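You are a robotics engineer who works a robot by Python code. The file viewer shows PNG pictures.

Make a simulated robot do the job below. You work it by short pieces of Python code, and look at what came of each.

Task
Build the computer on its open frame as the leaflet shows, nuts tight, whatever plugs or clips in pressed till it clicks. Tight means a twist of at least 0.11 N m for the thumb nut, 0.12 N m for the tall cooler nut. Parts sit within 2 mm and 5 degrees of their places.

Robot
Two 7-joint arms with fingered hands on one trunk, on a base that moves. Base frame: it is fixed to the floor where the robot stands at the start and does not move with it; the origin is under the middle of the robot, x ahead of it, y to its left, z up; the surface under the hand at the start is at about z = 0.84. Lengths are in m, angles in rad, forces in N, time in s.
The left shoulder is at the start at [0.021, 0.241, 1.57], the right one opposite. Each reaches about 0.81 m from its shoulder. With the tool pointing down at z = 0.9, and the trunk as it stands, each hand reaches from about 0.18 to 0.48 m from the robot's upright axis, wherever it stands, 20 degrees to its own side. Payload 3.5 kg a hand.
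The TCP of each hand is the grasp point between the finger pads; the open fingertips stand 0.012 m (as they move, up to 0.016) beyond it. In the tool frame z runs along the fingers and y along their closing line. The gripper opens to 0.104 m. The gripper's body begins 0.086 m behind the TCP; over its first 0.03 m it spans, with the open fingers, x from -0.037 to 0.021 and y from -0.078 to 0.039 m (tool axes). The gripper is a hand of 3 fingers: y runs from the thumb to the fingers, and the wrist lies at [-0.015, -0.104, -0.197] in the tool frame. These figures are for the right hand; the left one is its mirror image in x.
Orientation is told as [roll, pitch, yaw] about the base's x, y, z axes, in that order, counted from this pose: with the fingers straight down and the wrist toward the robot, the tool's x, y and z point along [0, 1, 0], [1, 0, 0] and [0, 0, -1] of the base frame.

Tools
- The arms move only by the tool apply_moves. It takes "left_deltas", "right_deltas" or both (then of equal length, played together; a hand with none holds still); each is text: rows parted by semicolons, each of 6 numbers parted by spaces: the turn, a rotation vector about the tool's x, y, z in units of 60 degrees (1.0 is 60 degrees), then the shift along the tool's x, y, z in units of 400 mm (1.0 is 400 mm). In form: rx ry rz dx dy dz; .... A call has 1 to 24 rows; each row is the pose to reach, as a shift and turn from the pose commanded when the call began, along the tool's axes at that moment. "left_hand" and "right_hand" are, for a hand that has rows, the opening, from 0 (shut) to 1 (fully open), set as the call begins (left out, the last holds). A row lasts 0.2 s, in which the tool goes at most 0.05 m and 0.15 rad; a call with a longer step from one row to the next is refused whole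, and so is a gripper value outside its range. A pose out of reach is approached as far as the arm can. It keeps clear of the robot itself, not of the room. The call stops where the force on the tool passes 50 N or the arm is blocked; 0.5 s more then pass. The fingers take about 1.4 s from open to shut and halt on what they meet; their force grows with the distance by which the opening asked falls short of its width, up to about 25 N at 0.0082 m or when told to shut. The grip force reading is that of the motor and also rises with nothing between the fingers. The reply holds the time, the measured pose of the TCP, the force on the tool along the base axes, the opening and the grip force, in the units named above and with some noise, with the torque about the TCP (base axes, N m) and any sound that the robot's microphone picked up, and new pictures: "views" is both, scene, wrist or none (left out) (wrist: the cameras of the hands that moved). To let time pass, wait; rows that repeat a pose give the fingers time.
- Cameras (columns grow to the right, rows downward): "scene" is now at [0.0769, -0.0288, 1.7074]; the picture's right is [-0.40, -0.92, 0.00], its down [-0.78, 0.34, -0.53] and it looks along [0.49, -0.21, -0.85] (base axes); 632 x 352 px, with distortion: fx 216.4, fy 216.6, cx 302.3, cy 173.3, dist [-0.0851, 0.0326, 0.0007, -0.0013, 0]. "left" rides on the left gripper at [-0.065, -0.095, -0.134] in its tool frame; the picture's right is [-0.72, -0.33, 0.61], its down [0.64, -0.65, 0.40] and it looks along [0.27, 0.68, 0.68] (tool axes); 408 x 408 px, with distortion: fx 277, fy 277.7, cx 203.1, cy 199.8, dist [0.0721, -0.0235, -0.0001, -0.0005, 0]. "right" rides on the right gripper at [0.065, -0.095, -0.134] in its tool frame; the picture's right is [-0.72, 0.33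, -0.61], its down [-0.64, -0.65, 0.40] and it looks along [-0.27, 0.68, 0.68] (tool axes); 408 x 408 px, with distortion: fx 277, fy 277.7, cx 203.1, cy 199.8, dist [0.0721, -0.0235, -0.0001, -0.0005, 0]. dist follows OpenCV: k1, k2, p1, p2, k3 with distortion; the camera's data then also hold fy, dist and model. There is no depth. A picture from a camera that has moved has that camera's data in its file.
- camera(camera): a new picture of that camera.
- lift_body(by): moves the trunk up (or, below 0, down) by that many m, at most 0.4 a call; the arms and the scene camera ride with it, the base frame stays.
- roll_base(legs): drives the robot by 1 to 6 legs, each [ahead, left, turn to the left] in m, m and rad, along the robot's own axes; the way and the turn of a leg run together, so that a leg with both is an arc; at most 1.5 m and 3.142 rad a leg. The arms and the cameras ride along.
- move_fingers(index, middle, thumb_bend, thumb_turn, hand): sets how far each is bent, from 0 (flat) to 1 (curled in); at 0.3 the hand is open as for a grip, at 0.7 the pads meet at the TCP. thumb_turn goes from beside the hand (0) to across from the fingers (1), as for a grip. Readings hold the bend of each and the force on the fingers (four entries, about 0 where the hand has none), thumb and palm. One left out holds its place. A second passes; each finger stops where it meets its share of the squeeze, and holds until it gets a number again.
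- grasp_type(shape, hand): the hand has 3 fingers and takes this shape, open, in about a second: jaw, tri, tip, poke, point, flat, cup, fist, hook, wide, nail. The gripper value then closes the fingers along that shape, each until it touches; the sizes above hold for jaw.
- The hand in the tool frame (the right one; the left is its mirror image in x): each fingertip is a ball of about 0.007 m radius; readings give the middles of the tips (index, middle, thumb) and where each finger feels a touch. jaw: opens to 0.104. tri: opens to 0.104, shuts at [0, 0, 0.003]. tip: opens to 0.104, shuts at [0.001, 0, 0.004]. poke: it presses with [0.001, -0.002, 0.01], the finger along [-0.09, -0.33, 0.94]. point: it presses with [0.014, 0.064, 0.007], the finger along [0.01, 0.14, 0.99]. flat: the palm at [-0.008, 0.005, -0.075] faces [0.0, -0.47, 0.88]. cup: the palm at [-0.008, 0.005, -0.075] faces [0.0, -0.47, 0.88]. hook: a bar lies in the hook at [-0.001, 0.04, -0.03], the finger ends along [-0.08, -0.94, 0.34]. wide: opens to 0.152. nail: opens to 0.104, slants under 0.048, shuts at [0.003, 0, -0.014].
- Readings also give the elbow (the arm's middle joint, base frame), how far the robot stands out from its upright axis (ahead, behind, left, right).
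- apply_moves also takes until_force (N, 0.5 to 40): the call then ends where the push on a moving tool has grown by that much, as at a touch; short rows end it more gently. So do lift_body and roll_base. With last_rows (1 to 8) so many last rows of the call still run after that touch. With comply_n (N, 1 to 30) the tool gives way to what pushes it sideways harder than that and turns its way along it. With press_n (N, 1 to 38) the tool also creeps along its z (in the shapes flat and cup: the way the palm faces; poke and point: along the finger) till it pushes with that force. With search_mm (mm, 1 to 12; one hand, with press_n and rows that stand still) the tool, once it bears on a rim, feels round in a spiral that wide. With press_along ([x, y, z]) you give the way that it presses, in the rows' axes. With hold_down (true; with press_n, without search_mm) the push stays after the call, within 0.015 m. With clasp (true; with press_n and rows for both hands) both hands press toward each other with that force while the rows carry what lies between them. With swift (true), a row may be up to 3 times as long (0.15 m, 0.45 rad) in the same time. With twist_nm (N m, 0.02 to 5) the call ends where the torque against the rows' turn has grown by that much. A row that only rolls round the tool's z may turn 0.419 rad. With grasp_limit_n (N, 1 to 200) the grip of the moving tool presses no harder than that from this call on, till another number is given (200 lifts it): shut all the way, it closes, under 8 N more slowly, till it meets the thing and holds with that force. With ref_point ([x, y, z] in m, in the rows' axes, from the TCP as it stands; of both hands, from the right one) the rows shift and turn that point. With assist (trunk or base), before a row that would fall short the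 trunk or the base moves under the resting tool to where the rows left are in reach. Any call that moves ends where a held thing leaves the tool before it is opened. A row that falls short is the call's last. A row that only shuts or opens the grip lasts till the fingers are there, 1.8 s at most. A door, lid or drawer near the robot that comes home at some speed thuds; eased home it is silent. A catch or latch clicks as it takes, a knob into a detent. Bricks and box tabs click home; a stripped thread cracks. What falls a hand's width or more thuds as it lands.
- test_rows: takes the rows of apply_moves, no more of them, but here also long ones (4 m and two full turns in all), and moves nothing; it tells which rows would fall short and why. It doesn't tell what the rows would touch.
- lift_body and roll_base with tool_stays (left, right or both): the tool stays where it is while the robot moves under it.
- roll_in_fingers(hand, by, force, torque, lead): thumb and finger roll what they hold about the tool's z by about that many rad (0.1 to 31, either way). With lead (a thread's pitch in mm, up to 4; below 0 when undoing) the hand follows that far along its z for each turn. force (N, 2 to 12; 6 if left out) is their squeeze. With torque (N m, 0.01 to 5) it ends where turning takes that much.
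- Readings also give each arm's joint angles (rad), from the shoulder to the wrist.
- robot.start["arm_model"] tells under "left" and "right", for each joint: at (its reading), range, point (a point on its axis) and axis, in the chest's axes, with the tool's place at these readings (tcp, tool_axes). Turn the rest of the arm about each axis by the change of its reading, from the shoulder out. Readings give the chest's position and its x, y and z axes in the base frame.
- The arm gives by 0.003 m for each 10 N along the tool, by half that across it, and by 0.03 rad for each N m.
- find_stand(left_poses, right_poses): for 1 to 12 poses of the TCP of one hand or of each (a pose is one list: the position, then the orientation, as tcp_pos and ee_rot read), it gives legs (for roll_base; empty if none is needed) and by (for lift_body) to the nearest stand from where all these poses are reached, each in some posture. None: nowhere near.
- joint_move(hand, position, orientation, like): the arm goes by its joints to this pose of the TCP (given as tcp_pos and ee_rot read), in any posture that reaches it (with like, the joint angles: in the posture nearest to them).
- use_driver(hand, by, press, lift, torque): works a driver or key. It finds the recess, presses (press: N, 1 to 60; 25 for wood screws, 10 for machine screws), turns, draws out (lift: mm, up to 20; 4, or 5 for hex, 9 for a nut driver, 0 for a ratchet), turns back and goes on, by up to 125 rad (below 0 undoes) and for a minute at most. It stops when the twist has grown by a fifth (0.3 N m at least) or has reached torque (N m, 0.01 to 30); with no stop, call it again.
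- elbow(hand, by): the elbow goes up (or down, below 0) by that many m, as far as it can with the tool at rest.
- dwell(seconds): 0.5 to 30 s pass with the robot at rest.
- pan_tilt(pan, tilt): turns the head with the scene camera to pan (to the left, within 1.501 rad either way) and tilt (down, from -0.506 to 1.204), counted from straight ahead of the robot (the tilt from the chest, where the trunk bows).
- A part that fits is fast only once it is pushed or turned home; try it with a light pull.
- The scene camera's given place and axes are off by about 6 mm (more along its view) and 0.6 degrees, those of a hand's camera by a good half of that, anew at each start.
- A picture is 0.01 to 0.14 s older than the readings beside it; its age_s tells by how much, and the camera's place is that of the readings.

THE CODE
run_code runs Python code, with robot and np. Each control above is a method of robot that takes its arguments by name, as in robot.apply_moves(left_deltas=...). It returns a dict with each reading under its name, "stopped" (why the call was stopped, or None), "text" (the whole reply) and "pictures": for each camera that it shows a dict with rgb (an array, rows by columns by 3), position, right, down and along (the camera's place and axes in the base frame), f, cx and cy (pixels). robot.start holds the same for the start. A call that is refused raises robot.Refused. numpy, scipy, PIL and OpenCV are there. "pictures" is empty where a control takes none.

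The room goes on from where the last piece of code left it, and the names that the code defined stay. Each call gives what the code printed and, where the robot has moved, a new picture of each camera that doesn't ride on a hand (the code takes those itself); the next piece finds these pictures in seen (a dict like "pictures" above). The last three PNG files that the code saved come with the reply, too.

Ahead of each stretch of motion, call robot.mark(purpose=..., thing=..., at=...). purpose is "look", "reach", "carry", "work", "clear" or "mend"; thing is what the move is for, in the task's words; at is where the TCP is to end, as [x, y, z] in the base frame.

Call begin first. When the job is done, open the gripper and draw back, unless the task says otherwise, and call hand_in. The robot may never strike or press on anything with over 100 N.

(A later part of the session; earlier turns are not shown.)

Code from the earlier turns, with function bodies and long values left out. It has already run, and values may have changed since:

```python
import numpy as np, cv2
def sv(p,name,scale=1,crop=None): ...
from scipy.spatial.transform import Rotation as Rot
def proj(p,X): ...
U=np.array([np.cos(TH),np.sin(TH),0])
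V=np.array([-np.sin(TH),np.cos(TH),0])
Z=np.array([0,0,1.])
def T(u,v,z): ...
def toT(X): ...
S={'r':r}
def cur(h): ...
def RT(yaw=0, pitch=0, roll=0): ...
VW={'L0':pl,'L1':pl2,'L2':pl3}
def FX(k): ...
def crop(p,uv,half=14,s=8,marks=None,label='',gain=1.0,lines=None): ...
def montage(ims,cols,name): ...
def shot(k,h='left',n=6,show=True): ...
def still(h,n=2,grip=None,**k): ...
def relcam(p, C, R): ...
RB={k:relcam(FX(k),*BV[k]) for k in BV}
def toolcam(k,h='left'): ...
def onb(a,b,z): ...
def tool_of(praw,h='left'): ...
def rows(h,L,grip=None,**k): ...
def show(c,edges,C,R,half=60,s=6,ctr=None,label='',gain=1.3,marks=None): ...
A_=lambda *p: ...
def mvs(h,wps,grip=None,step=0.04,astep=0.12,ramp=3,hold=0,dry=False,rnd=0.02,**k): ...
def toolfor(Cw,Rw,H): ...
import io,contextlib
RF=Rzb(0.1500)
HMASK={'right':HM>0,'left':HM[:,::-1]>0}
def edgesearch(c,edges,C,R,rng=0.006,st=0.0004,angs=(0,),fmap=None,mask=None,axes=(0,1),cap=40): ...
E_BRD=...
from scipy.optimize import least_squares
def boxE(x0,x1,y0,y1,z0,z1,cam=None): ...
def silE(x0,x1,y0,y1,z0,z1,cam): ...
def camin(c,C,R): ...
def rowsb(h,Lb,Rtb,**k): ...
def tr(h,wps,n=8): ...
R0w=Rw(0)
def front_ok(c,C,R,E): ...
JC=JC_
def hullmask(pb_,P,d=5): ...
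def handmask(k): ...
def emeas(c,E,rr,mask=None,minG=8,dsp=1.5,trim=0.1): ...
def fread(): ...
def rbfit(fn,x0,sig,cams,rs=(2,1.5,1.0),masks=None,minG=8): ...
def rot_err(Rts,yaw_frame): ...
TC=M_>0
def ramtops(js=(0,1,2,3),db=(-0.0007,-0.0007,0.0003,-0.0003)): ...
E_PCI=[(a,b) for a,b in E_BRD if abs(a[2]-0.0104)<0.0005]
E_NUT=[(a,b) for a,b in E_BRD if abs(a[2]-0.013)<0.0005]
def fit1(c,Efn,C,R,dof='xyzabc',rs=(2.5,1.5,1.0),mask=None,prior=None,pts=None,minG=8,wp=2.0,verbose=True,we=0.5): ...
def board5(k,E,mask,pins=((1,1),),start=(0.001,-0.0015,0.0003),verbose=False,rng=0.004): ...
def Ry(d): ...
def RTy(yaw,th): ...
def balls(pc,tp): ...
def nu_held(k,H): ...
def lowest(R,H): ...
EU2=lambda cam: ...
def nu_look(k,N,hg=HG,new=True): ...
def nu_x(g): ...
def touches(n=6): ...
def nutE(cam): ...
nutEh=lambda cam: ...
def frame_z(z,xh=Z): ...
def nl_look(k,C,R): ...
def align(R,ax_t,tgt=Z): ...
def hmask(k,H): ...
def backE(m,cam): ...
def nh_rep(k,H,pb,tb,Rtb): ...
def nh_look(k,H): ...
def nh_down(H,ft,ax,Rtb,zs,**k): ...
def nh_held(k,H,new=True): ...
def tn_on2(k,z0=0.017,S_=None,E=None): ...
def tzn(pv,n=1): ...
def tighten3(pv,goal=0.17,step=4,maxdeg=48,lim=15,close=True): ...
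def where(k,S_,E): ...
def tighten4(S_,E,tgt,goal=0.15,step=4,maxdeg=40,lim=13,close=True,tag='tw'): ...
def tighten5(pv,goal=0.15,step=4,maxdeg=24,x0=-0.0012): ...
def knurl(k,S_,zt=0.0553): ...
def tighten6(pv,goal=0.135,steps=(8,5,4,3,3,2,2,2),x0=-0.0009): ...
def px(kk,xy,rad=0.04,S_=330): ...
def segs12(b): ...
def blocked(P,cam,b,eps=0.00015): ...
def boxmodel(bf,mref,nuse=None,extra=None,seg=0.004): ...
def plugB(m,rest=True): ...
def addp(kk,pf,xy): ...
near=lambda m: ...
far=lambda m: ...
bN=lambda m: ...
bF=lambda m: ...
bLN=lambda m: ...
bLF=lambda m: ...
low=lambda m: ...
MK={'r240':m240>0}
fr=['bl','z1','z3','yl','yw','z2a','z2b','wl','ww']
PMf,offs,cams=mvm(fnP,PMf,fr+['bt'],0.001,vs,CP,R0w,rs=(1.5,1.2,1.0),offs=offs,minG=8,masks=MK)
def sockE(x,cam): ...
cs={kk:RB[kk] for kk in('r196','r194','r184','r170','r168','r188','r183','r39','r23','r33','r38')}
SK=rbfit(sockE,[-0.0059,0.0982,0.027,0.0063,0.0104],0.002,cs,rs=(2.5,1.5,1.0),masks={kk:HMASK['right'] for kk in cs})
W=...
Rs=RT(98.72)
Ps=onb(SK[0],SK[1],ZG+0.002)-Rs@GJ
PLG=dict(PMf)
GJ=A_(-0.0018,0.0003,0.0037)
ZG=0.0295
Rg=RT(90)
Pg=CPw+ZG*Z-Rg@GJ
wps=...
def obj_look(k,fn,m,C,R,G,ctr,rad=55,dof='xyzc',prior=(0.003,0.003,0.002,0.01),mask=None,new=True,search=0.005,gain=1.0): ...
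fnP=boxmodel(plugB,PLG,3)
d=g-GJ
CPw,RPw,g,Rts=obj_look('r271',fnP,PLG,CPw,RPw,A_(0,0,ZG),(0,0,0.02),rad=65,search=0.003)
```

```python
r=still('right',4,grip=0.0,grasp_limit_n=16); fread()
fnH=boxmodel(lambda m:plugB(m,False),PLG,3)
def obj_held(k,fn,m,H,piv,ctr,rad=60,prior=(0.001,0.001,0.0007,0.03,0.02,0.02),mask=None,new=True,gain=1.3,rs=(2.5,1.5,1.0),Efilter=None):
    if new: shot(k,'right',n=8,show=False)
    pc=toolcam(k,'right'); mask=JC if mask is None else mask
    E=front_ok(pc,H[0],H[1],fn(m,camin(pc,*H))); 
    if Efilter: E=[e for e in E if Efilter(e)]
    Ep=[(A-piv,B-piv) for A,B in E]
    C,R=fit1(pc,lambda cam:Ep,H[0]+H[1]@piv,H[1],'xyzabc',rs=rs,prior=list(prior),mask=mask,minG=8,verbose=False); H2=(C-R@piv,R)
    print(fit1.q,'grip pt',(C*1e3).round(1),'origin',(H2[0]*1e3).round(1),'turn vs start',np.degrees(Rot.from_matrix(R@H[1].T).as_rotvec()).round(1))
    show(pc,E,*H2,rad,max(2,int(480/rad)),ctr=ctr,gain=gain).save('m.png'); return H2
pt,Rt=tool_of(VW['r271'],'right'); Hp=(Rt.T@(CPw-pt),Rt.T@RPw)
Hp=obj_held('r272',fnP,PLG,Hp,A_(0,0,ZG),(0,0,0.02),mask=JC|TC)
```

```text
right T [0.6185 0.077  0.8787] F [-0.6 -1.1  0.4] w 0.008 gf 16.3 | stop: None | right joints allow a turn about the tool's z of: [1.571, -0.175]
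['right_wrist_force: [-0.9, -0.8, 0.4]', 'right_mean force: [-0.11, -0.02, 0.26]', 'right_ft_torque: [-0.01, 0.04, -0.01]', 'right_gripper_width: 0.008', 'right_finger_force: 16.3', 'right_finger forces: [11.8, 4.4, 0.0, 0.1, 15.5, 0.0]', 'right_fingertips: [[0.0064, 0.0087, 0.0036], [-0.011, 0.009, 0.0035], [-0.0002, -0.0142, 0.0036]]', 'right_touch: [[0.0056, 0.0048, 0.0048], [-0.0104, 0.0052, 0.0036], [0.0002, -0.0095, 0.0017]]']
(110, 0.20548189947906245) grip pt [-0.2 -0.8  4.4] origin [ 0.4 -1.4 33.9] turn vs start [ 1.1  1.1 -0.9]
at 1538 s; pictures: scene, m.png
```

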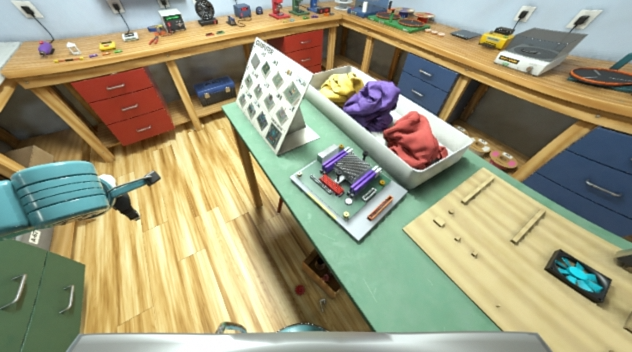

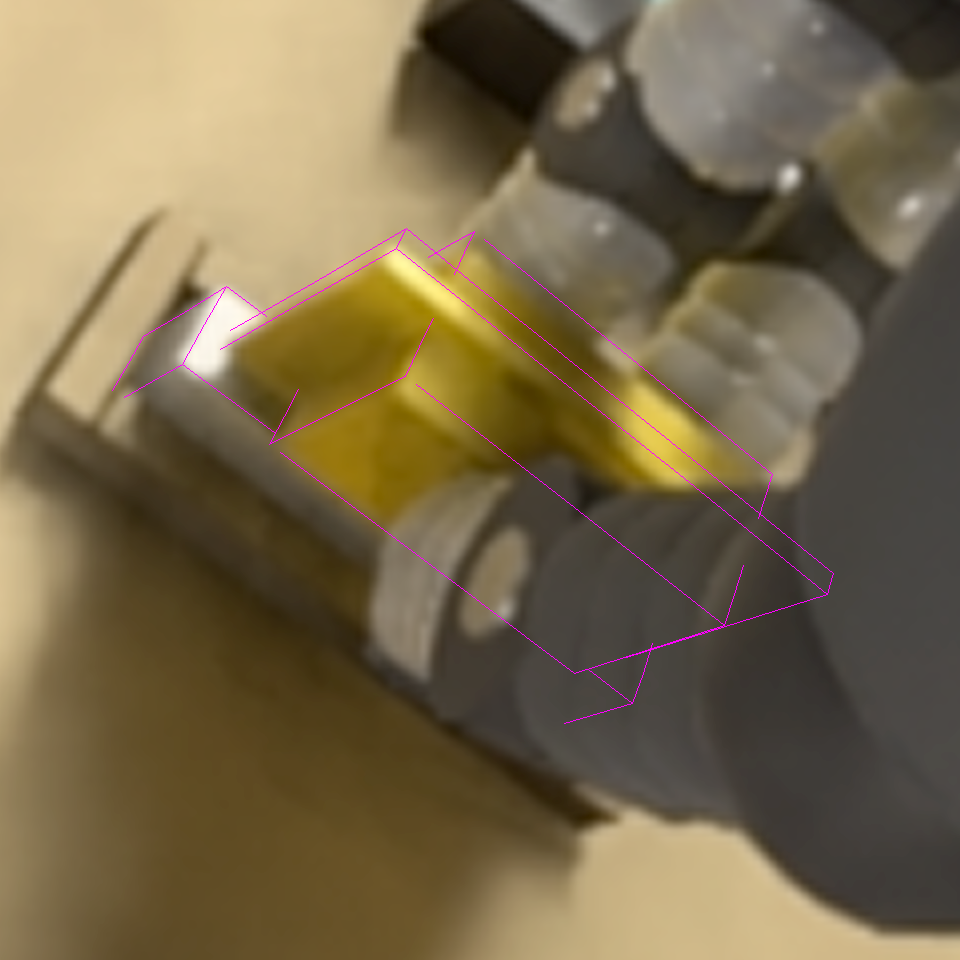

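```python
p,R=cur('right')
Hp0=(A_(-0.0002,-0.0012,0.0338),Hp[1]@Rot.from_matrix(Hp[1].T@np.diag([1.,-1,-1])).as_matrix())
Ps,Rs=toolfor(onb(SK[0]+0.0008,SK[1]+0.0003,0.024),RF,Hp0)
wps=[(p+0.012*Z,R),(p+0.04*Z,R),(p+0.062*Z-0.035*V+0.02*U,R),(T(0.73,-0.12,0.945),RT(92)),(T(0.82,-0.31,0.945),RT(96)),(Ps+0.015*Z+0.03*V-0.01*U,Rs),(Ps,Rs)]
if mvs('right',wps,step=0.042,dry=True):
    robot.mark(purpose='carry',thing='yellow plug',at=list(Ps-0.022*Z))
    mvs('right',wps,step=0.042); fread()
    k='r273'; shot(k,'right',n=8,show=False); pc=toolcam(k,'right'); crop(pc,proj(pc,A_(0.005,0,0.03)),60,9,gain=1.3).save('l.png'); sv(VW[k],'m.png',3)
```

```text
rows 18 max step 0.040 0.016 every row is in reach
right T [ 0.8776 -0.4421  0.9251] F [ 0.   0.  -0.4] w 0.0066 gf 15.7 | stop: None | right joints allow a turn about the tool's z of: [2.618, -2.967]
   err mm [4.1 3.1 5.9] deg 0.29
['right_wrist_force: [0.0, 0.0, -0.4]', 'right_ft_torque: [-0.02, 0.02, 0.0]', 'right_gripper_width: 0.0066', 'right_finger_force: 15.7', 'right_finger forces: [10.5, 4.8, 0.0, 0.1, 15.2, 0.0]', 'right_fingertips: [[0.0061, 0.0068, 0.0055], [-0.0111, 0.0101, 0.0037], [-0.0011, -0.0157, 0.0027]]', 'right_touch: [[0.0061, 0.003, 0.0048], [-0.0112, 0.0046, 0.0039], [-0.0007, -0.0101, 0.0025]]']
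at 1542 s; pictures: scene, l.png, m.png
```

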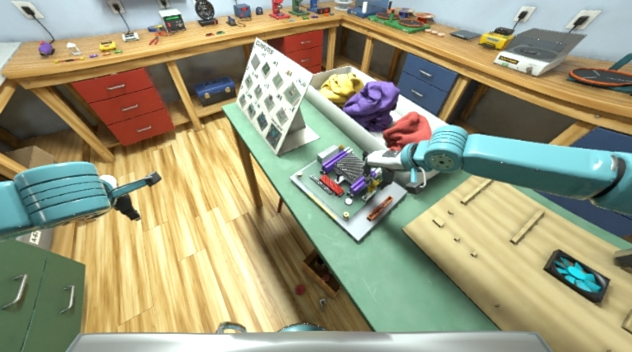

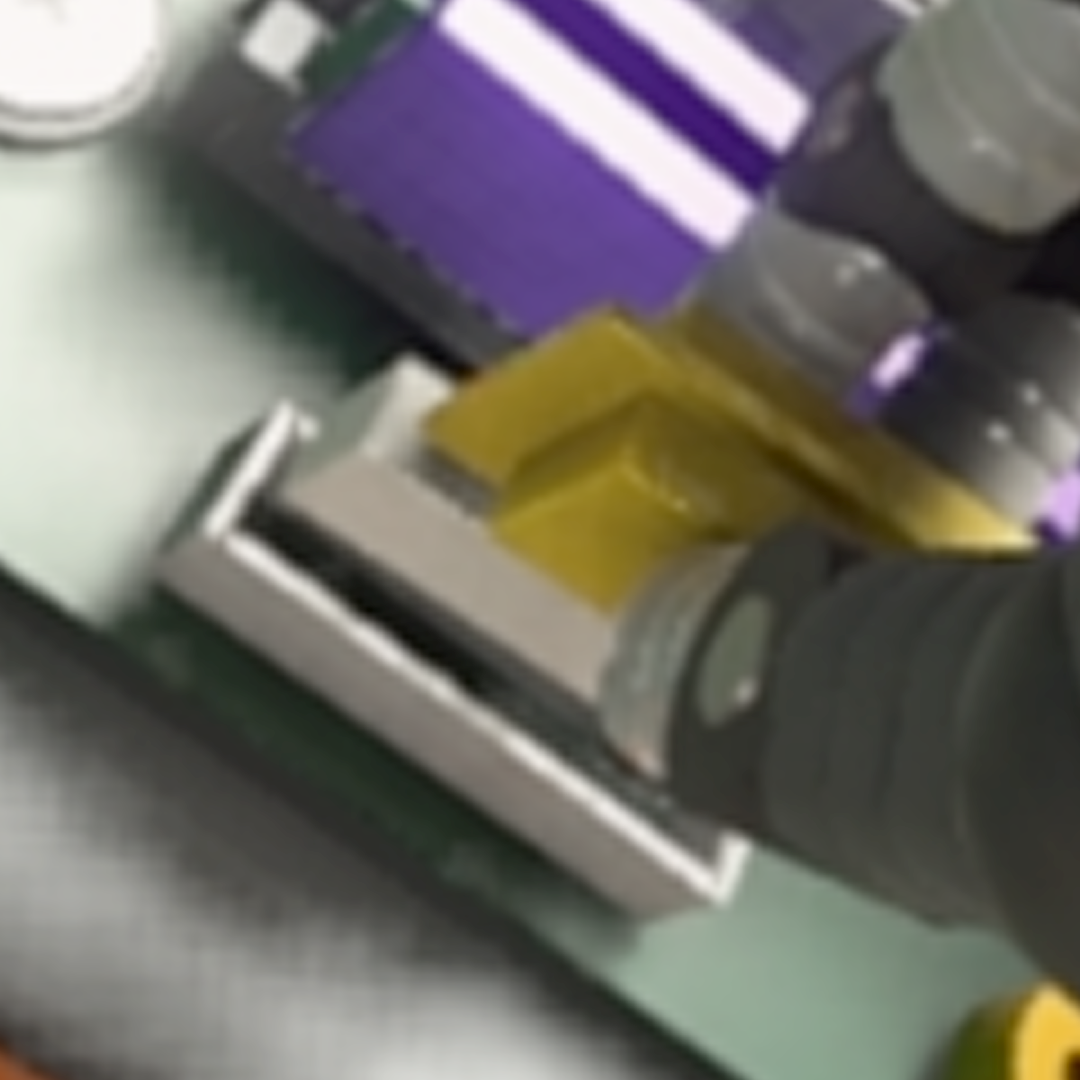

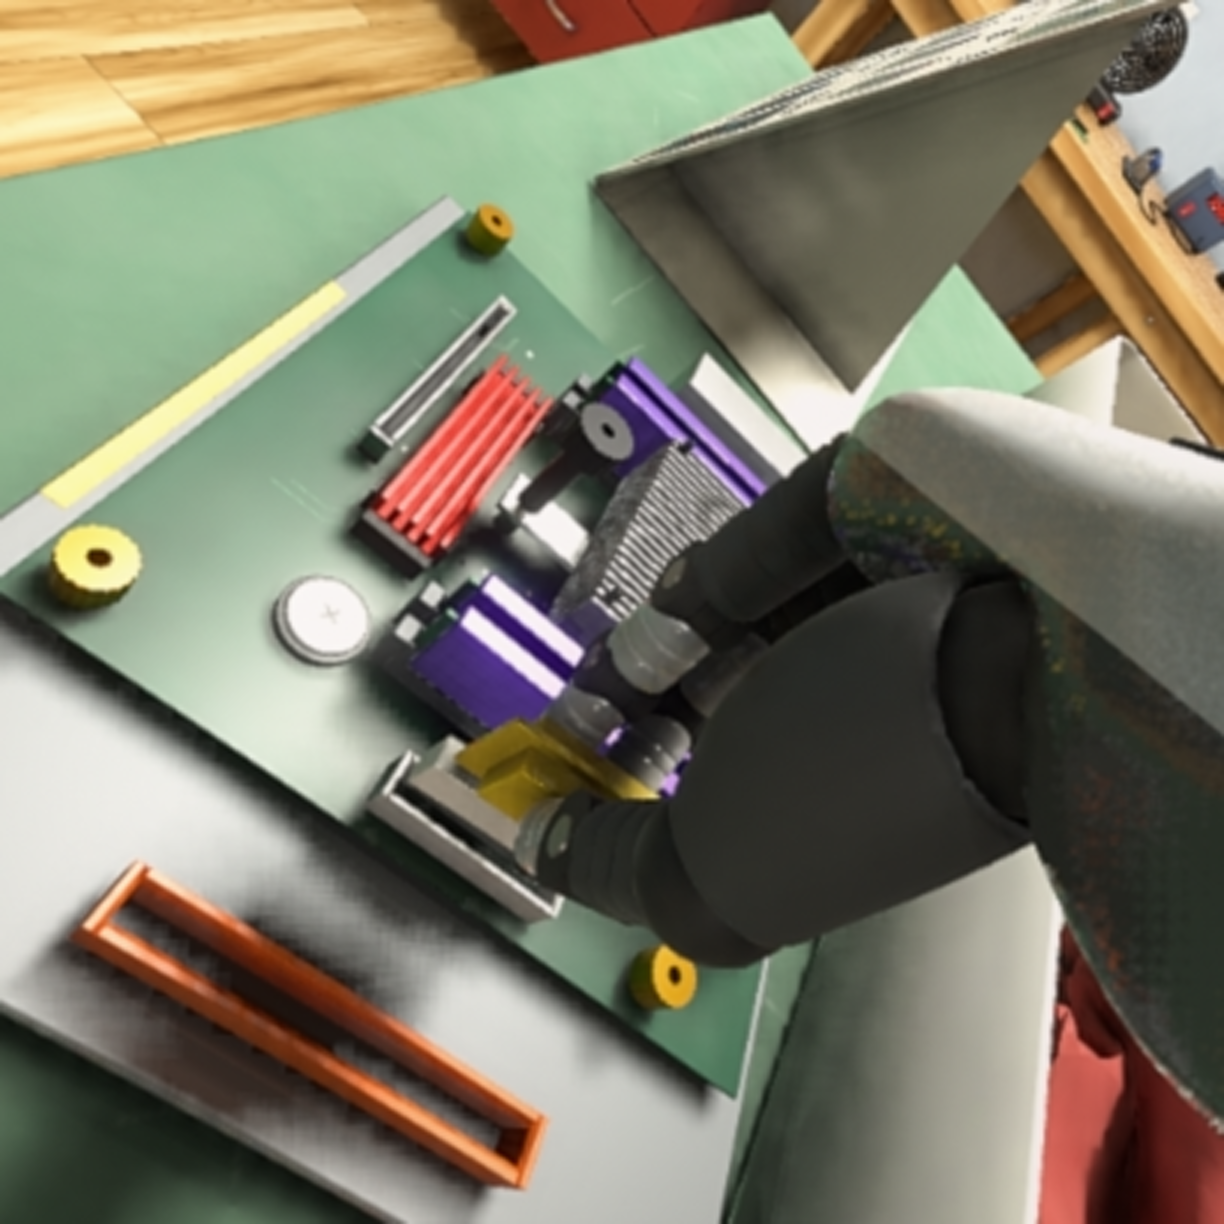

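```python
m=PLG; uv0=proj(pc,A_(0.005,0,0.03))-60; Q=lambda x,y:uv0+A_(x,y,0)[:2]/9
PP=[(A_(m['wl'],-m['ww'],m['z1']),Q(408,355)),(A_(m['wl'],m['ww'],m['z1']),Q(358,455)),(A_(m['bl'],m['bt'],m['z1']),Q(425,437)),(A_(m['bl'],m['bt'],m['z3']),Q(605,312)),(A_(m['yl'],m['yw'],m['z2b']),Q(628,455)),(A_(m['yl'],m['yw'],m['z2a']),Q(492,530)),(A_(m['yl'],m['bt'],m['z2b']),Q(648,400))]
piv=A_(0,0,ZG); H0=(Hp0[0]+Hp0[1]@piv,Hp0[1])
C,R=fit1(pc,lambda cam:[],*H0,'xyzabc',rs=(0,),prior=[0.0015,0.0015,0.001,0.15,0.1,0.2],pts=lambda cr:[(P-piv,uv) for P,uv in PP],wp=0.7)
Hp=(C-R@piv,R)
cr=relcam(pc,*Hp); print('bottom corner at z',[(z,(proj(cr,A_(m['wl'],m['ww'],z*1e-3))-Q(282,495)).round(1).tolist()) for z in(0,1,2,3)])
MH=np.zeros((408,408),np.uint8); cv2.fillPoly(MH,[np.round([Q(*q) for q in[(585,740),(600,620),(660,560),(790,510),(860,540),(1080,530),(1080,1080),(700,860)]]).astype(np.int32)],1); MHP=(MH>0)|(JC&~hullmask(pc,[Hp[0]+Hp[1]@A_(x,y,z) for x in(-0.024,0.024) for y in(-0.007,0.007) for z in(0,0.039)],3))
Hp=obj_held('r273',fnH,PLG,Hp,piv,(0,0,0.02),mask=MHP,new=False,rs=(1.5,1.2,1.0),prior=(0.0007,0.0007,0.0005,0.03,0.02,0.03)); print(np.degrees(Rot.from_matrix(Hp[1]@np.diag([1.,-1,-1])).as_rotvec()).round(1))
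```

```text
fit1 n 0 med 0.00 pts [ 0.6  0.4  1.6 -0.  -1.3 -0.6 -0.3  0.7 -0.1  0.6 -1.2  0.7  0.7 -2.2] shift [-0.8 -0.3  0.1] turn [0.37 0.41 7.64] edges 
bottom corner at z [(0, [-0.1, 1.7]), (1, [0.6, 1.2]), (2, [1.3, 0.8]), (3, [2.0, 0.4])]
(223, 0.22897922548614197) grip pt [-0.9 -2.   4.7] origin [-0.9 -2.2 34.2] turn vs start [0.  0.5 3.6]
[ 0.4  0.1 -4. ]
at 1542 s; pictures: m.png
```

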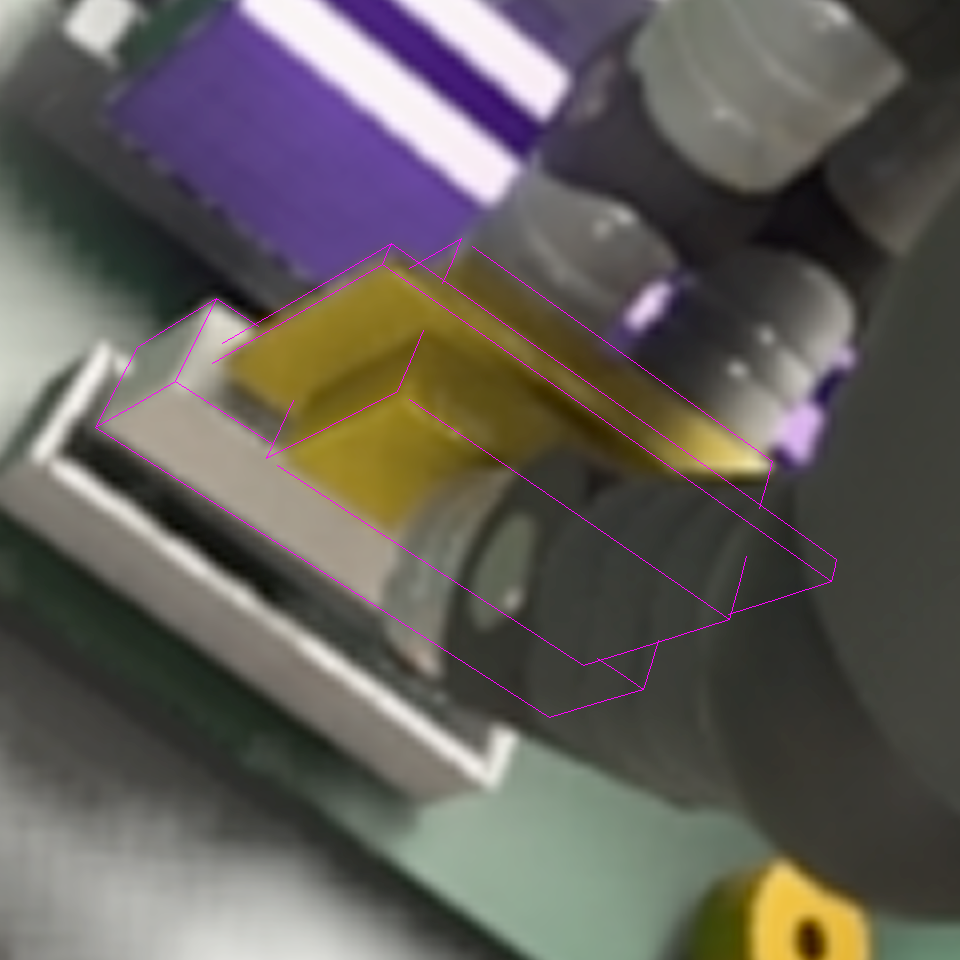

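```python
def mvm2(fns,m0,free,sig,cams,ps,rs=(1.5,1.2,1.0),masks=None,minG=8):
    """as mvm, with cameras already in the thing's frame, a model function and a pose prior for each view"""
    views=list(cams); nf=len(free); nv=len(views); x0=np.r_[[m0[f] for f in free],np.zeros(6*nv)]; x=x0.copy()
    sg=np.r_[np.ones(nf)*sig,np.concatenate([[ps[k][0]]*3+[ps[k][1]]*3 for k in views])]
    M=lambda x:{**m0,**dict(zip(free,x[:nf]))}
    cv_=lambda x,j:relcam(cams[views[j]],x[nf+6*j:nf+6*j+3],Rot.from_rotvec(x[nf+6*j+3:nf+6*j+6]).as_matrix())
    for rr in rs:
        D=[emeas(cv_(x,j),fns[k](M(x),cams[k]['position']),rr,masks[k],minG) for j,k in enumerate(views)]
        def f(x):
            e=[]; m=M(x)
            for j,k in enumerate(views):
                if D[j] is None: continue
                Ei,Ts,tg_,nn=D[j]; EA=np.array(fns[k](m,cams[k]['position'])); e.append(((proj(cv_(x,j),EA[Ei,0]*(1-Ts)+EA[Ei,1]*Ts).reshape(-1,2)-tg_)*nn).sum(1))
            return np.concatenate(e+[(x-x0)/sg*0.6])
        o=least_squares(f,x,loss='cauchy',f_scale=0.4,x_scale=sg,max_nfev=15); x=o.x
    m=M(x); print('n',len(o.fun),'med %.2f'%np.median(abs(o.fun)),{f:round(float(m[f])*1e3,2) for f in free})
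    return m,{k:x[nf+6*j:nf+6*j+6] for j,k in enumerate(views)},{k:cv_(x,j) for j,k in enumerate(views)}
Hpt=(C-R@piv,R)
cs={kk:cams[kk] for kk in('r104','r129','r99','r240','r127','r135')}; cs['r273']=relcam(pc,*Hpt)
mk={kk:MK.get(kk,handmask(kk)) for kk in cs}; mk['r273']=MHP; ps={kk:(0.0015,0.01) for kk in cs}; ps['r273']=(0.001,0.04)
fnP=boxmodel(plugB,PLG,3); fnH=boxmodel(lambda m:plugB(m,False),PLG,3); fns={kk:fnP for kk in cs}; fns['r273']=fnH
PL2,of2,cs2=mvm2(fns,PLG,fr+['bt','z0'],0.001,cs,ps,rs=(2,1.5,1.2,1.0),masks=mk)
o=of2['r273']; Hp=(Hpt[0]+Hpt[1]@o[:3],Hpt[1]@Rot.from_rotvec(o[3:]).as_matrix()); print((Hp[0]*1e3).round(1),np.degrees(Rot.from_matrix(Hp[1]@np.diag([1.,-1,-1])).as_rotvec()).round(1))
show(pc,fnH(PL2,cs['r273']['position']),*Hp,45,12,ctr=(0.008,0,0.02),gain=1.4).save('m.png')
```

```text
n 2124 med 0.11 {'bl': 21.81, 'z1': 14.07, 'z3': 38.25, 'yl': 15.78, 'yw': 6.71, 'z2a': 17.01, 'z2b': 35.3, 'wl': 23.88, 'ww': 3.76, 'bt': 0.91, 'z0': -1.23}
[-2.1  0.2 37.6] [-0.1  0.5 -3.5]
at 1542 s; pictures: m.png
```

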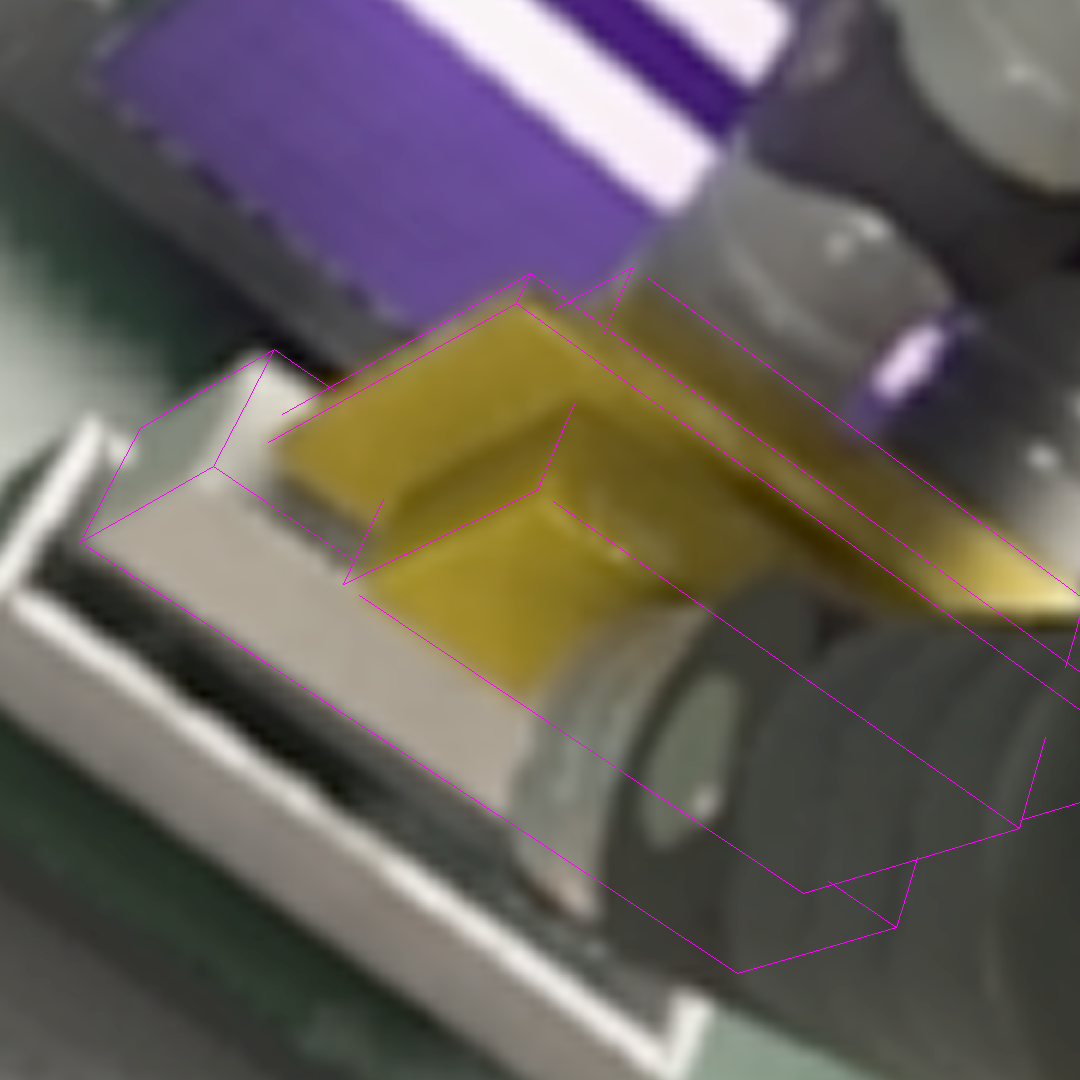

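```python
def pl_held(k,H,new=True):
    if new: shot(k,'right',n=8,show=False)
    with contextlib.redirect_stdout(io.StringIO()):
        H=obj_held(k,fnH,PLG,H,piv,(0,0,0.02),mask=MHP,new=False,rs=(1.8,1.2,1.0),prior=(0.0006,0.0004,0.0002,0.03,0.015,0.03))
    print('plug origin',(H[0]*1e3).round(1),'turn',np.degrees(Rot.from_matrix(H[1]@np.diag([1.,-1,-1])).as_rotvec()).round(1),fit1.q); return H
Hp=(A_(-0.0008,-0.0025,0.0339),Rot.from_rotvec(np.radians([0.4,0.1,-4])).as_matrix()@np.diag([1.,-1,-1])); Hp=pl_held('r273',Hp,False)
def boxmask(k,H,b,grow=4): return hullmask(toolcam(k,'right'),[H[0]+H[1]@A_(x,y,z) for x in b[0:2] for y in b[2:4] for z in b[4:6]],grow)
EP=E_PCI+E_NUT+ramtops((2,3))+[e for e in E_BRD if abs(e[0][2])<0.0005 and abs(e[1][2])<0.0005]
def pl_rep(k,H):
    mk=JC|MHP|boxmask(k,H,(-0.024,0.024,-0.007,0.007,0,0.039),3)
    pb,tb,Rtb=board5(k,EP,mk,pins=(),start=(0.001,0.0003,0.0005),rng=0.005)
    Es=sockE(SK,pb['position']); o,_=fit1(pb,lambda cam:Es,np.zeros(3),np.eye(3),'xy',rs=(1.5,1.0),prior=[0.001,0.001],mask=mk,minG=8,verbose=False)
    Cb=tb+Rtb@H[0]; Rb=Rtb@H[1]; e=Cb-o-A_(SK[0],SK[1],0); w=np.degrees(Rot.from_matrix(Rb).as_rotvec())
    print('socket shift',(o*1e3).round(1),'plug-socket',(e*1e3).round(1),'turn',w.round(1))
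    En=[(Cb+Rb@A,Cb+Rb@B) for A,B in fnH(PLG,camin(pb,Cb,Rb))]+[(A+o,B+o) for A,B in Es]; X=A_(SK[0]+0.004,SK[1],0.015)
    montage([show(pb,En,np.zeros(3),np.eye(3),50,9,ctr=X,gain=1.2),crop(pb,proj(pb,X),50,9,gain=1.2)],2,'m.png'); return e,w,Rtb,tb
e,w,Rtb,tb=pl_rep('r273',Hp)
```

```text
plug origin [-0.8 -2.4 33.9] turn [ 0.1  0.2 -3.4] (225, 0.2086593055948342)
board5 (403, 0.10430544668627273) [1.2 1.2 0.3] [-0.05 -0.02  0.18]
socket shift [ 0.4 -0.5  0. ] plug-socket [ 4.1  4.3 29.1] turn [ 0.2 -0.5  3.2]
at 1542 s; pictures: m.png
```

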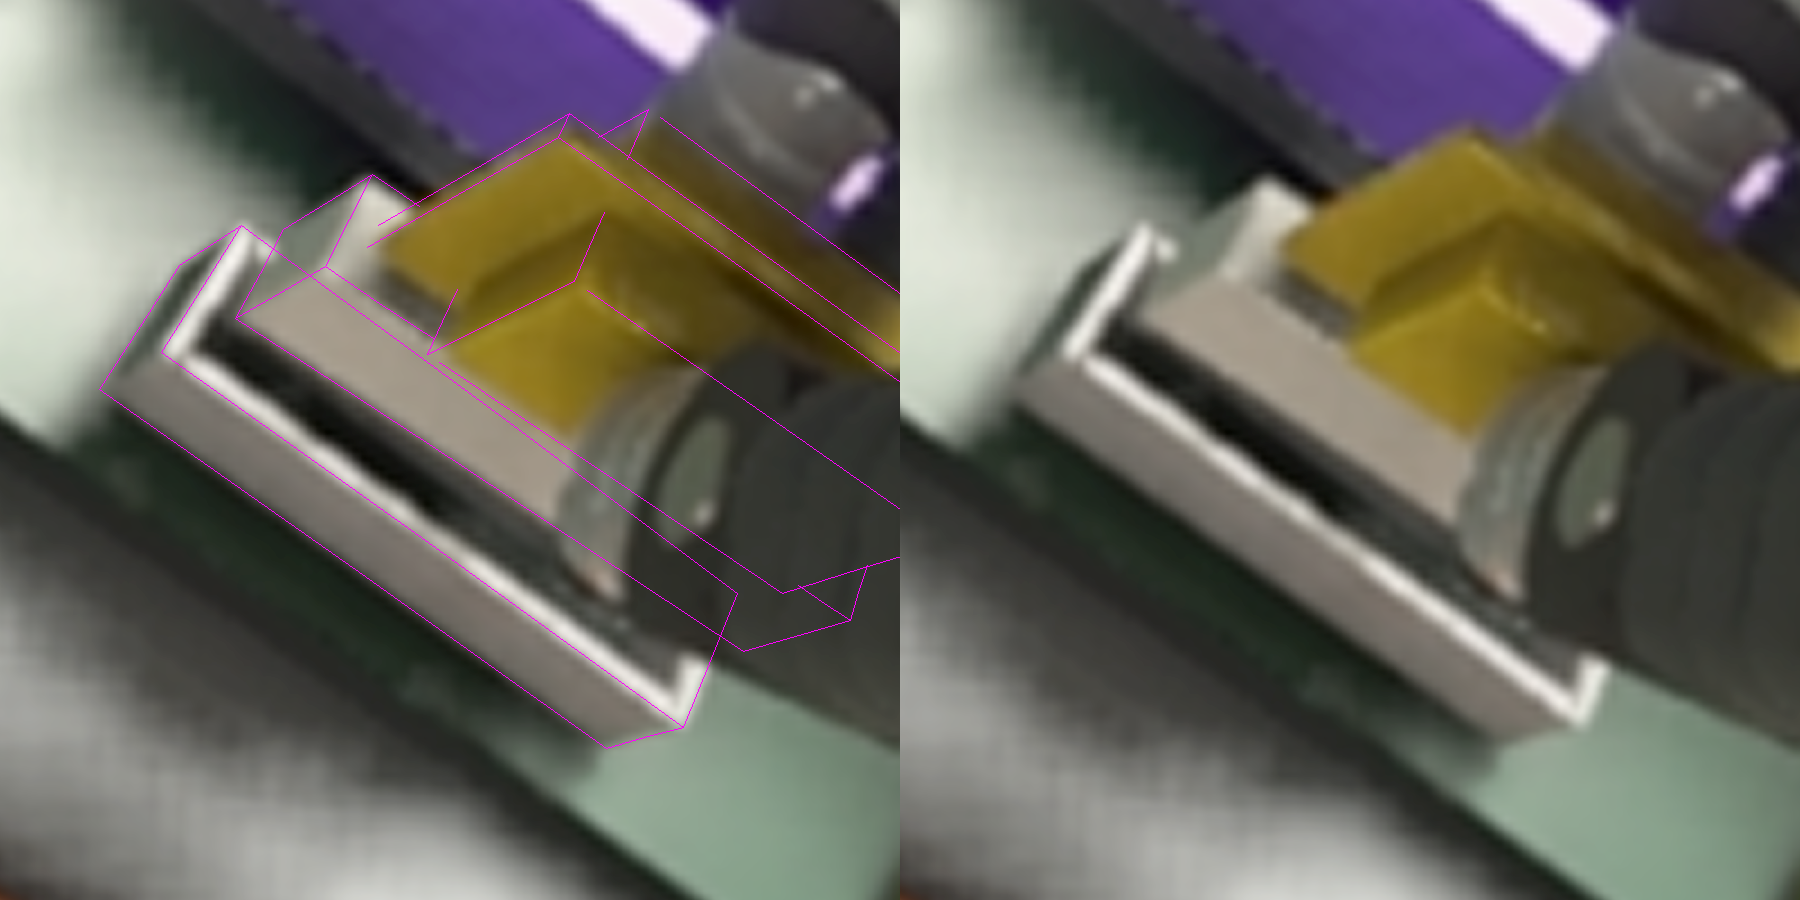

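```python
def set_down(H,e,w,Rtb,zs,gain=1.0,ts=None,**k):
    n=len(zs); ts=ts or [min(1,(i+1)/max(1,n-2)) for i in range(n)]
    return rows('right',[(*(Rtb.T@(-w*t)),*(Rtb.T@A_(-e[0]*t*gain,-e[1]*t*gain,z-e[2]))) for z,t in zip(zs,ts)],ref_point=list(H[0]),**k)
set_down(Hp,e,w,Rtb,[0.026,0.022,0.018,0.0155,0.015]); fread()
Hp=pl_held('r274',Hp); e,w,Rtb,tb=pl_rep('r274',Hp)
```

```text
right T [ 0.8736 -0.449   0.907 ] F [ 1.  -0.3 -0.5] w 0.0066 gf 15.9 | stop: None | right joints allow a turn about the tool's z of: [2.618, -2.967]
['right_wrist_force: [0.9, -0.6, -0.5]', 'right_ft_torque: [-0.03, 0.0, -0.01]', 'right_gripper_width: 0.0066', 'right_finger_force: 15.9', 'right_finger forces: [10.6, 4.8, 0.0, 0.1, 15.4, 0.0]', 'right_fingertips: [[0.0061, 0.0068, 0.0055], [-0.0111, 0.0101, 0.0037], [-0.0011, -0.0157, 0.0027]]', 'right_touch: [[0.0054, 0.0049, 0.004], [-0.0105, 0.0055, 0.0046], [0.0007, -0.0099, 0.0035]]']
plug origin [-0.9 -2.6 34. ] turn [ 0.4 -0.1 -3. ] (230, 0.1950586010627574)
board5 (427, 0.18596357104098438) [1.1 1.  1.1] [-0.03  0.    0.24]
socket shift [ 0.4 -0.5  0. ] plug-socket [-0.7 -1.9 12.3] turn [-0.   0.3 -0.1]
at 1544 s; pictures: scene, m.png
```

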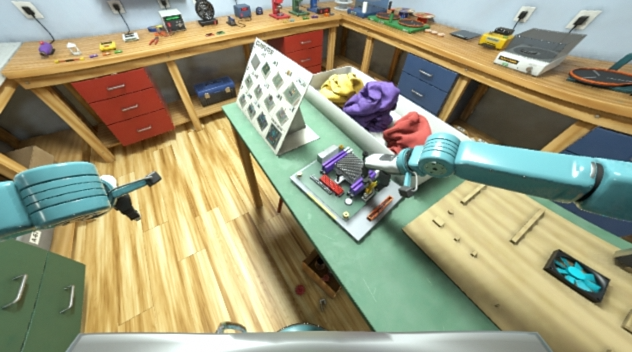

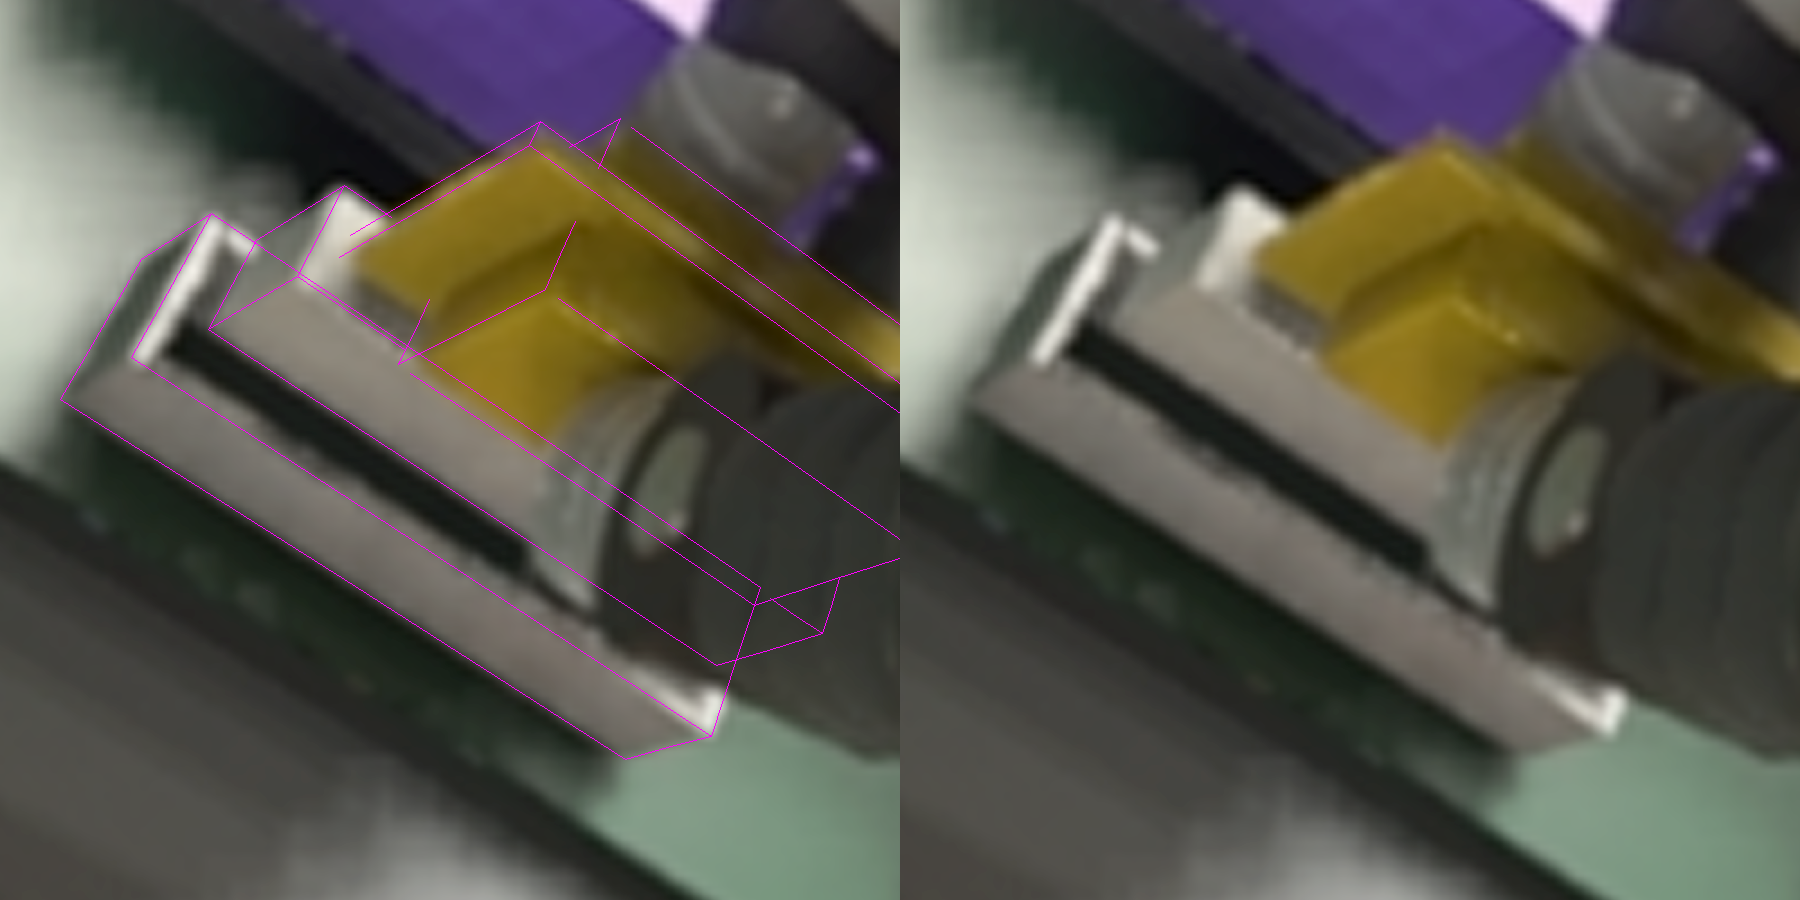

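```python
rowsb('right',[(0.5,1.4,0.2)]*2,Rtb)
Hp=pl_held('r275',Hp); e,w,Rtb,tb=pl_rep('r275',Hp)
if np.abs(e[:2]).max()<0.0008:
    set_down(Hp,e,w*0,Rtb,[0.0118,0.0105,0.009,0.0075,0.006,0.0045],gain=0.6,ts=[1]*6,until_force=4); fread()
    Hp=pl_held('r276',Hp); e,w,Rtb,tb=pl_rep('r276',Hp)
```

```text
right T [ 0.8742 -0.4465  0.9081] F [ 0.3 -0.3 -0.8] w 0.0067 gf 15.8 | stop: None | right joints allow a turn about the tool's z of: [2.618, -2.967]
plug origin [-0.3 -2.5 34. ] turn [ 0.2  0.6 -3.2] (231, 0.21074903580857599)
board5 (421, 0.11029696416499858) [0.3 1.1 1.8] [-0.03  0.04  0.25]
socket shift [ 0.4 -0.5  0. ] plug-socket [ 0.1 -0.7 13.2] turn [-0.4 -0.3  0.2]
right T [ 0.8735 -0.4458  0.9015] F [ 0.6  0.8 -1.6] w 0.0068 gf 16.0 | stop: stopped in row 6 (right hand): the force on the tool changed by as much as was asked; the commanded pose now lies on the row's line, as far along as the tool got | right joints allow a turn about the tool's z of: [2.793, -2.967] / stopped in row 6 (right hand): the force on the tool changed by as much as was asked; the commanded pose now lies on the row's line, as far along as the tool got
['right_wrist_force: [0.8, 0.6, -1.6]', 'right_ft_torque: [0.0, -0.01, 0.03]', 'right_gripper_width: 0.0068', 'right_finger_force: 16.0', 'right_finger forces: [11.7, 4.3, 0.0, 0.0, 16.4, 0.1]', 'right_fingertips: [[0.0072, 0.0083, 0.0038], [-0.0111, 0.0101, 0.0037], [0.0002, -0.0152, 0.0028]]', 'right_touch: [[0.0058, 0.0043, 0.0043], [-0.0102, 0.0047, 0.0041], [0.0012, -0.0102, 0.0033]]']
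plug origin [ 0.6 -2.7 34.1] turn [ 0.3  1.5 -3.2] (230, 0.2464957408784951)
board5 (424, 0.10159791432491755) [-0.1 -0.9  1.7] [-0.1  -0.01  0.14]
socket shift [ 0.3 -0.4  0. ] plug-socket [0.9 0.1 6.9] turn [-0.3 -1.4  0.1]
at 1546 s; pictures: scene, m.png
```

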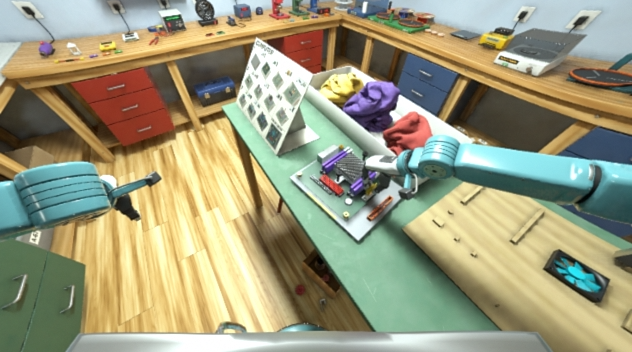

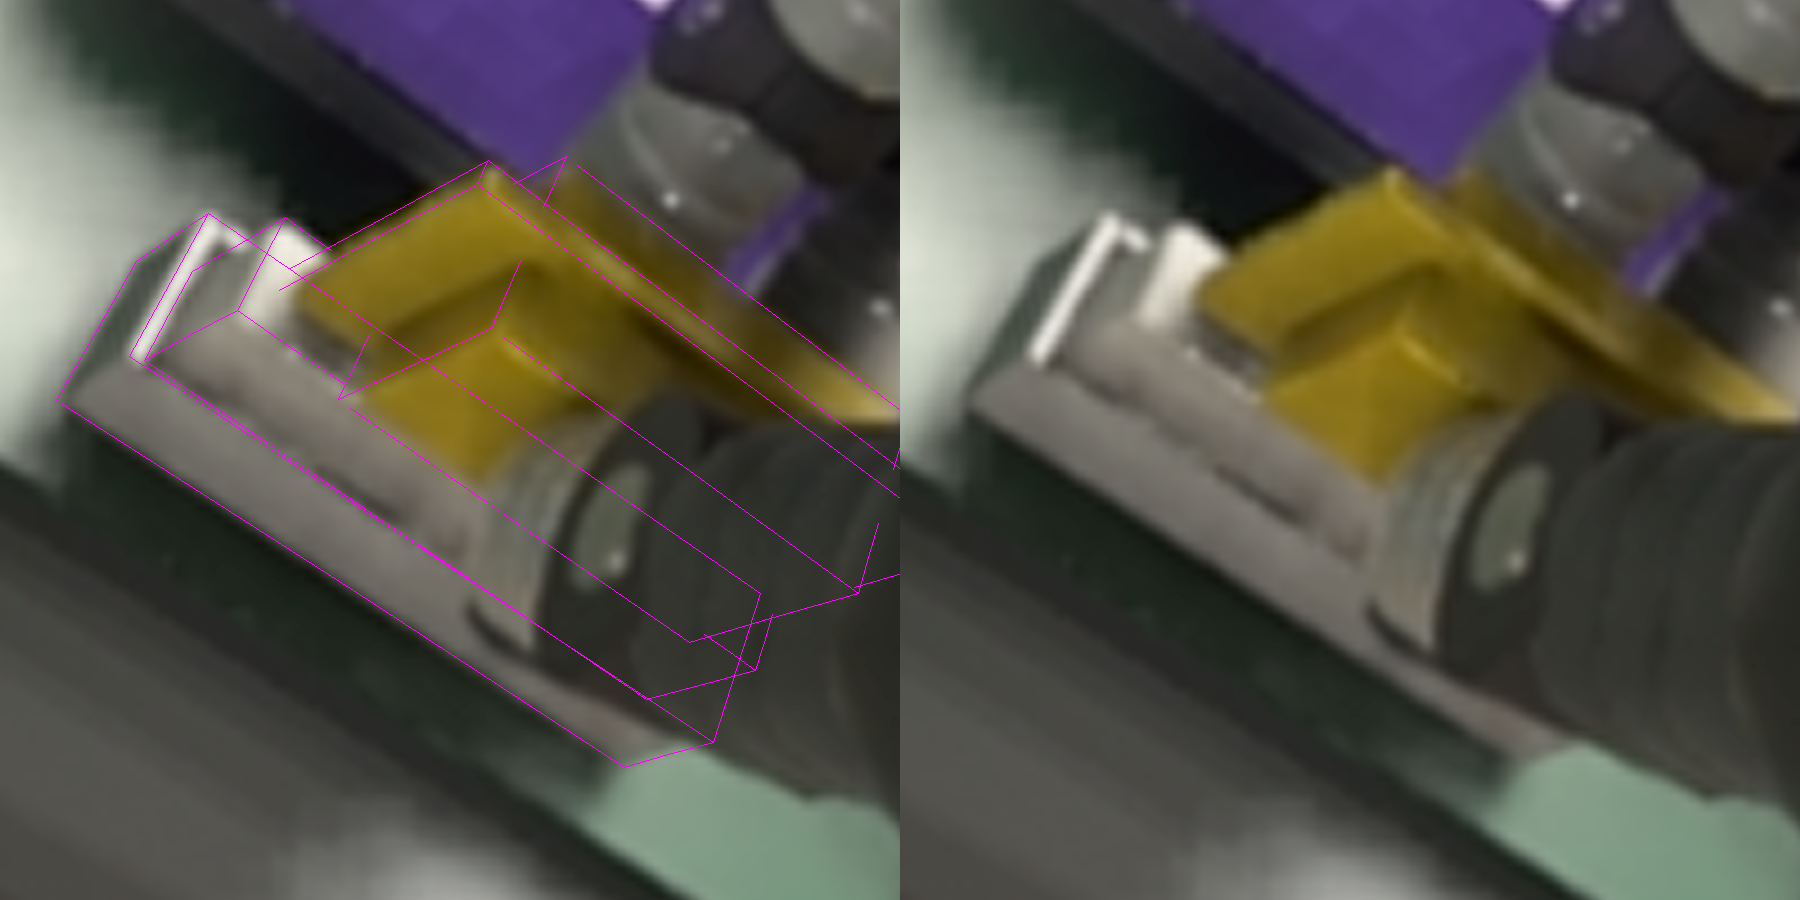

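```python
robot.mark(purpose='work',thing='yellow plug',at=list(cur('right')[0]-0.006*Z))
still('right',2,grip=0.0,grasp_limit_n=23); fread()
r=rowsb('right',[(0,0.15*i,-1.0*i) for i in range(1,11)],Rtb,until_force=15); fread()
Hp=pl_held('r277',Hp); e,w,Rtb,tb=pl_rep('r277',Hp)
```

```text
right T [ 0.8736 -0.446   0.9017] F [ 1.7  1.2 -1.9] w 0.0061 gf 23.5 | stop: None | right joints allow a turn about the tool's z of: [2.793, -2.967]
['right_wrist_force: [2.0, 0.6, -1.9]', 'right_mean force: [1.64, -0.27, -1.53]', 'right_ft_torque: [0.02, -0.06, 0.04]', 'right_gripper_width: 0.0061', 'right_finger_force: 23.5', 'right_finger forces: [15.1, 5.5, 0.1, 0.1, 21.1, 0.0]', 'right_fingertips: [[0.0051, 0.0082, 0.004], [-0.0118, 0.0103, 0.0037], [0.0002, -0.0152, 0.0028]]', 'right_touch: [[0.005, 0.0039, 0.004], [-0.012, 0.0045, 0.0043], [-0.0004, -0.0101, 0.0037]]']
right T [ 0.872  -0.447   0.9004] F [1.  0.6 9.8] w 0.0059 gf 23.1 | stop: None | right joints allow a turn about the tool's z of: [2.793, -2.967]
['right_wrist_force: [1.1, 0.2, 9.8]', 'right_ft_torque: [-0.02, -0.01, 0.02]', 'right_gripper_width: 0.0059', 'right_finger_force: 23.1', 'right_finger forces: [17.2, 7.3, 0.1, 0.0, 24.2, 0.0]', 'right_fingertips: [[0.0066, 0.006, 0.0037], [-0.0118, 0.0103, 0.0037], [0.0002, -0.0152, 0.0028]]', 'right_touch: [[0.006, 0.0039, 0.0044], [-0.0111, 0.0034, 0.0041], [0.0014, -0.0101, 0.0033]]']
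plug origin [ 1.1 -1.4 34. ] turn [-1.5  2.5 -4.2] (225, 0.28469989964644415)
board5 (428, 0.11066660024305117) [0.8 1.5 0.4] [-0.07  0.02  0.17]
socket shift [ 0.3 -0.5  0. ] plug-socket [ 1.4 -1.3  4.2] turn [-2.5 -2.2  1.2]
at 1549 s; pictures: scene, m.png
```

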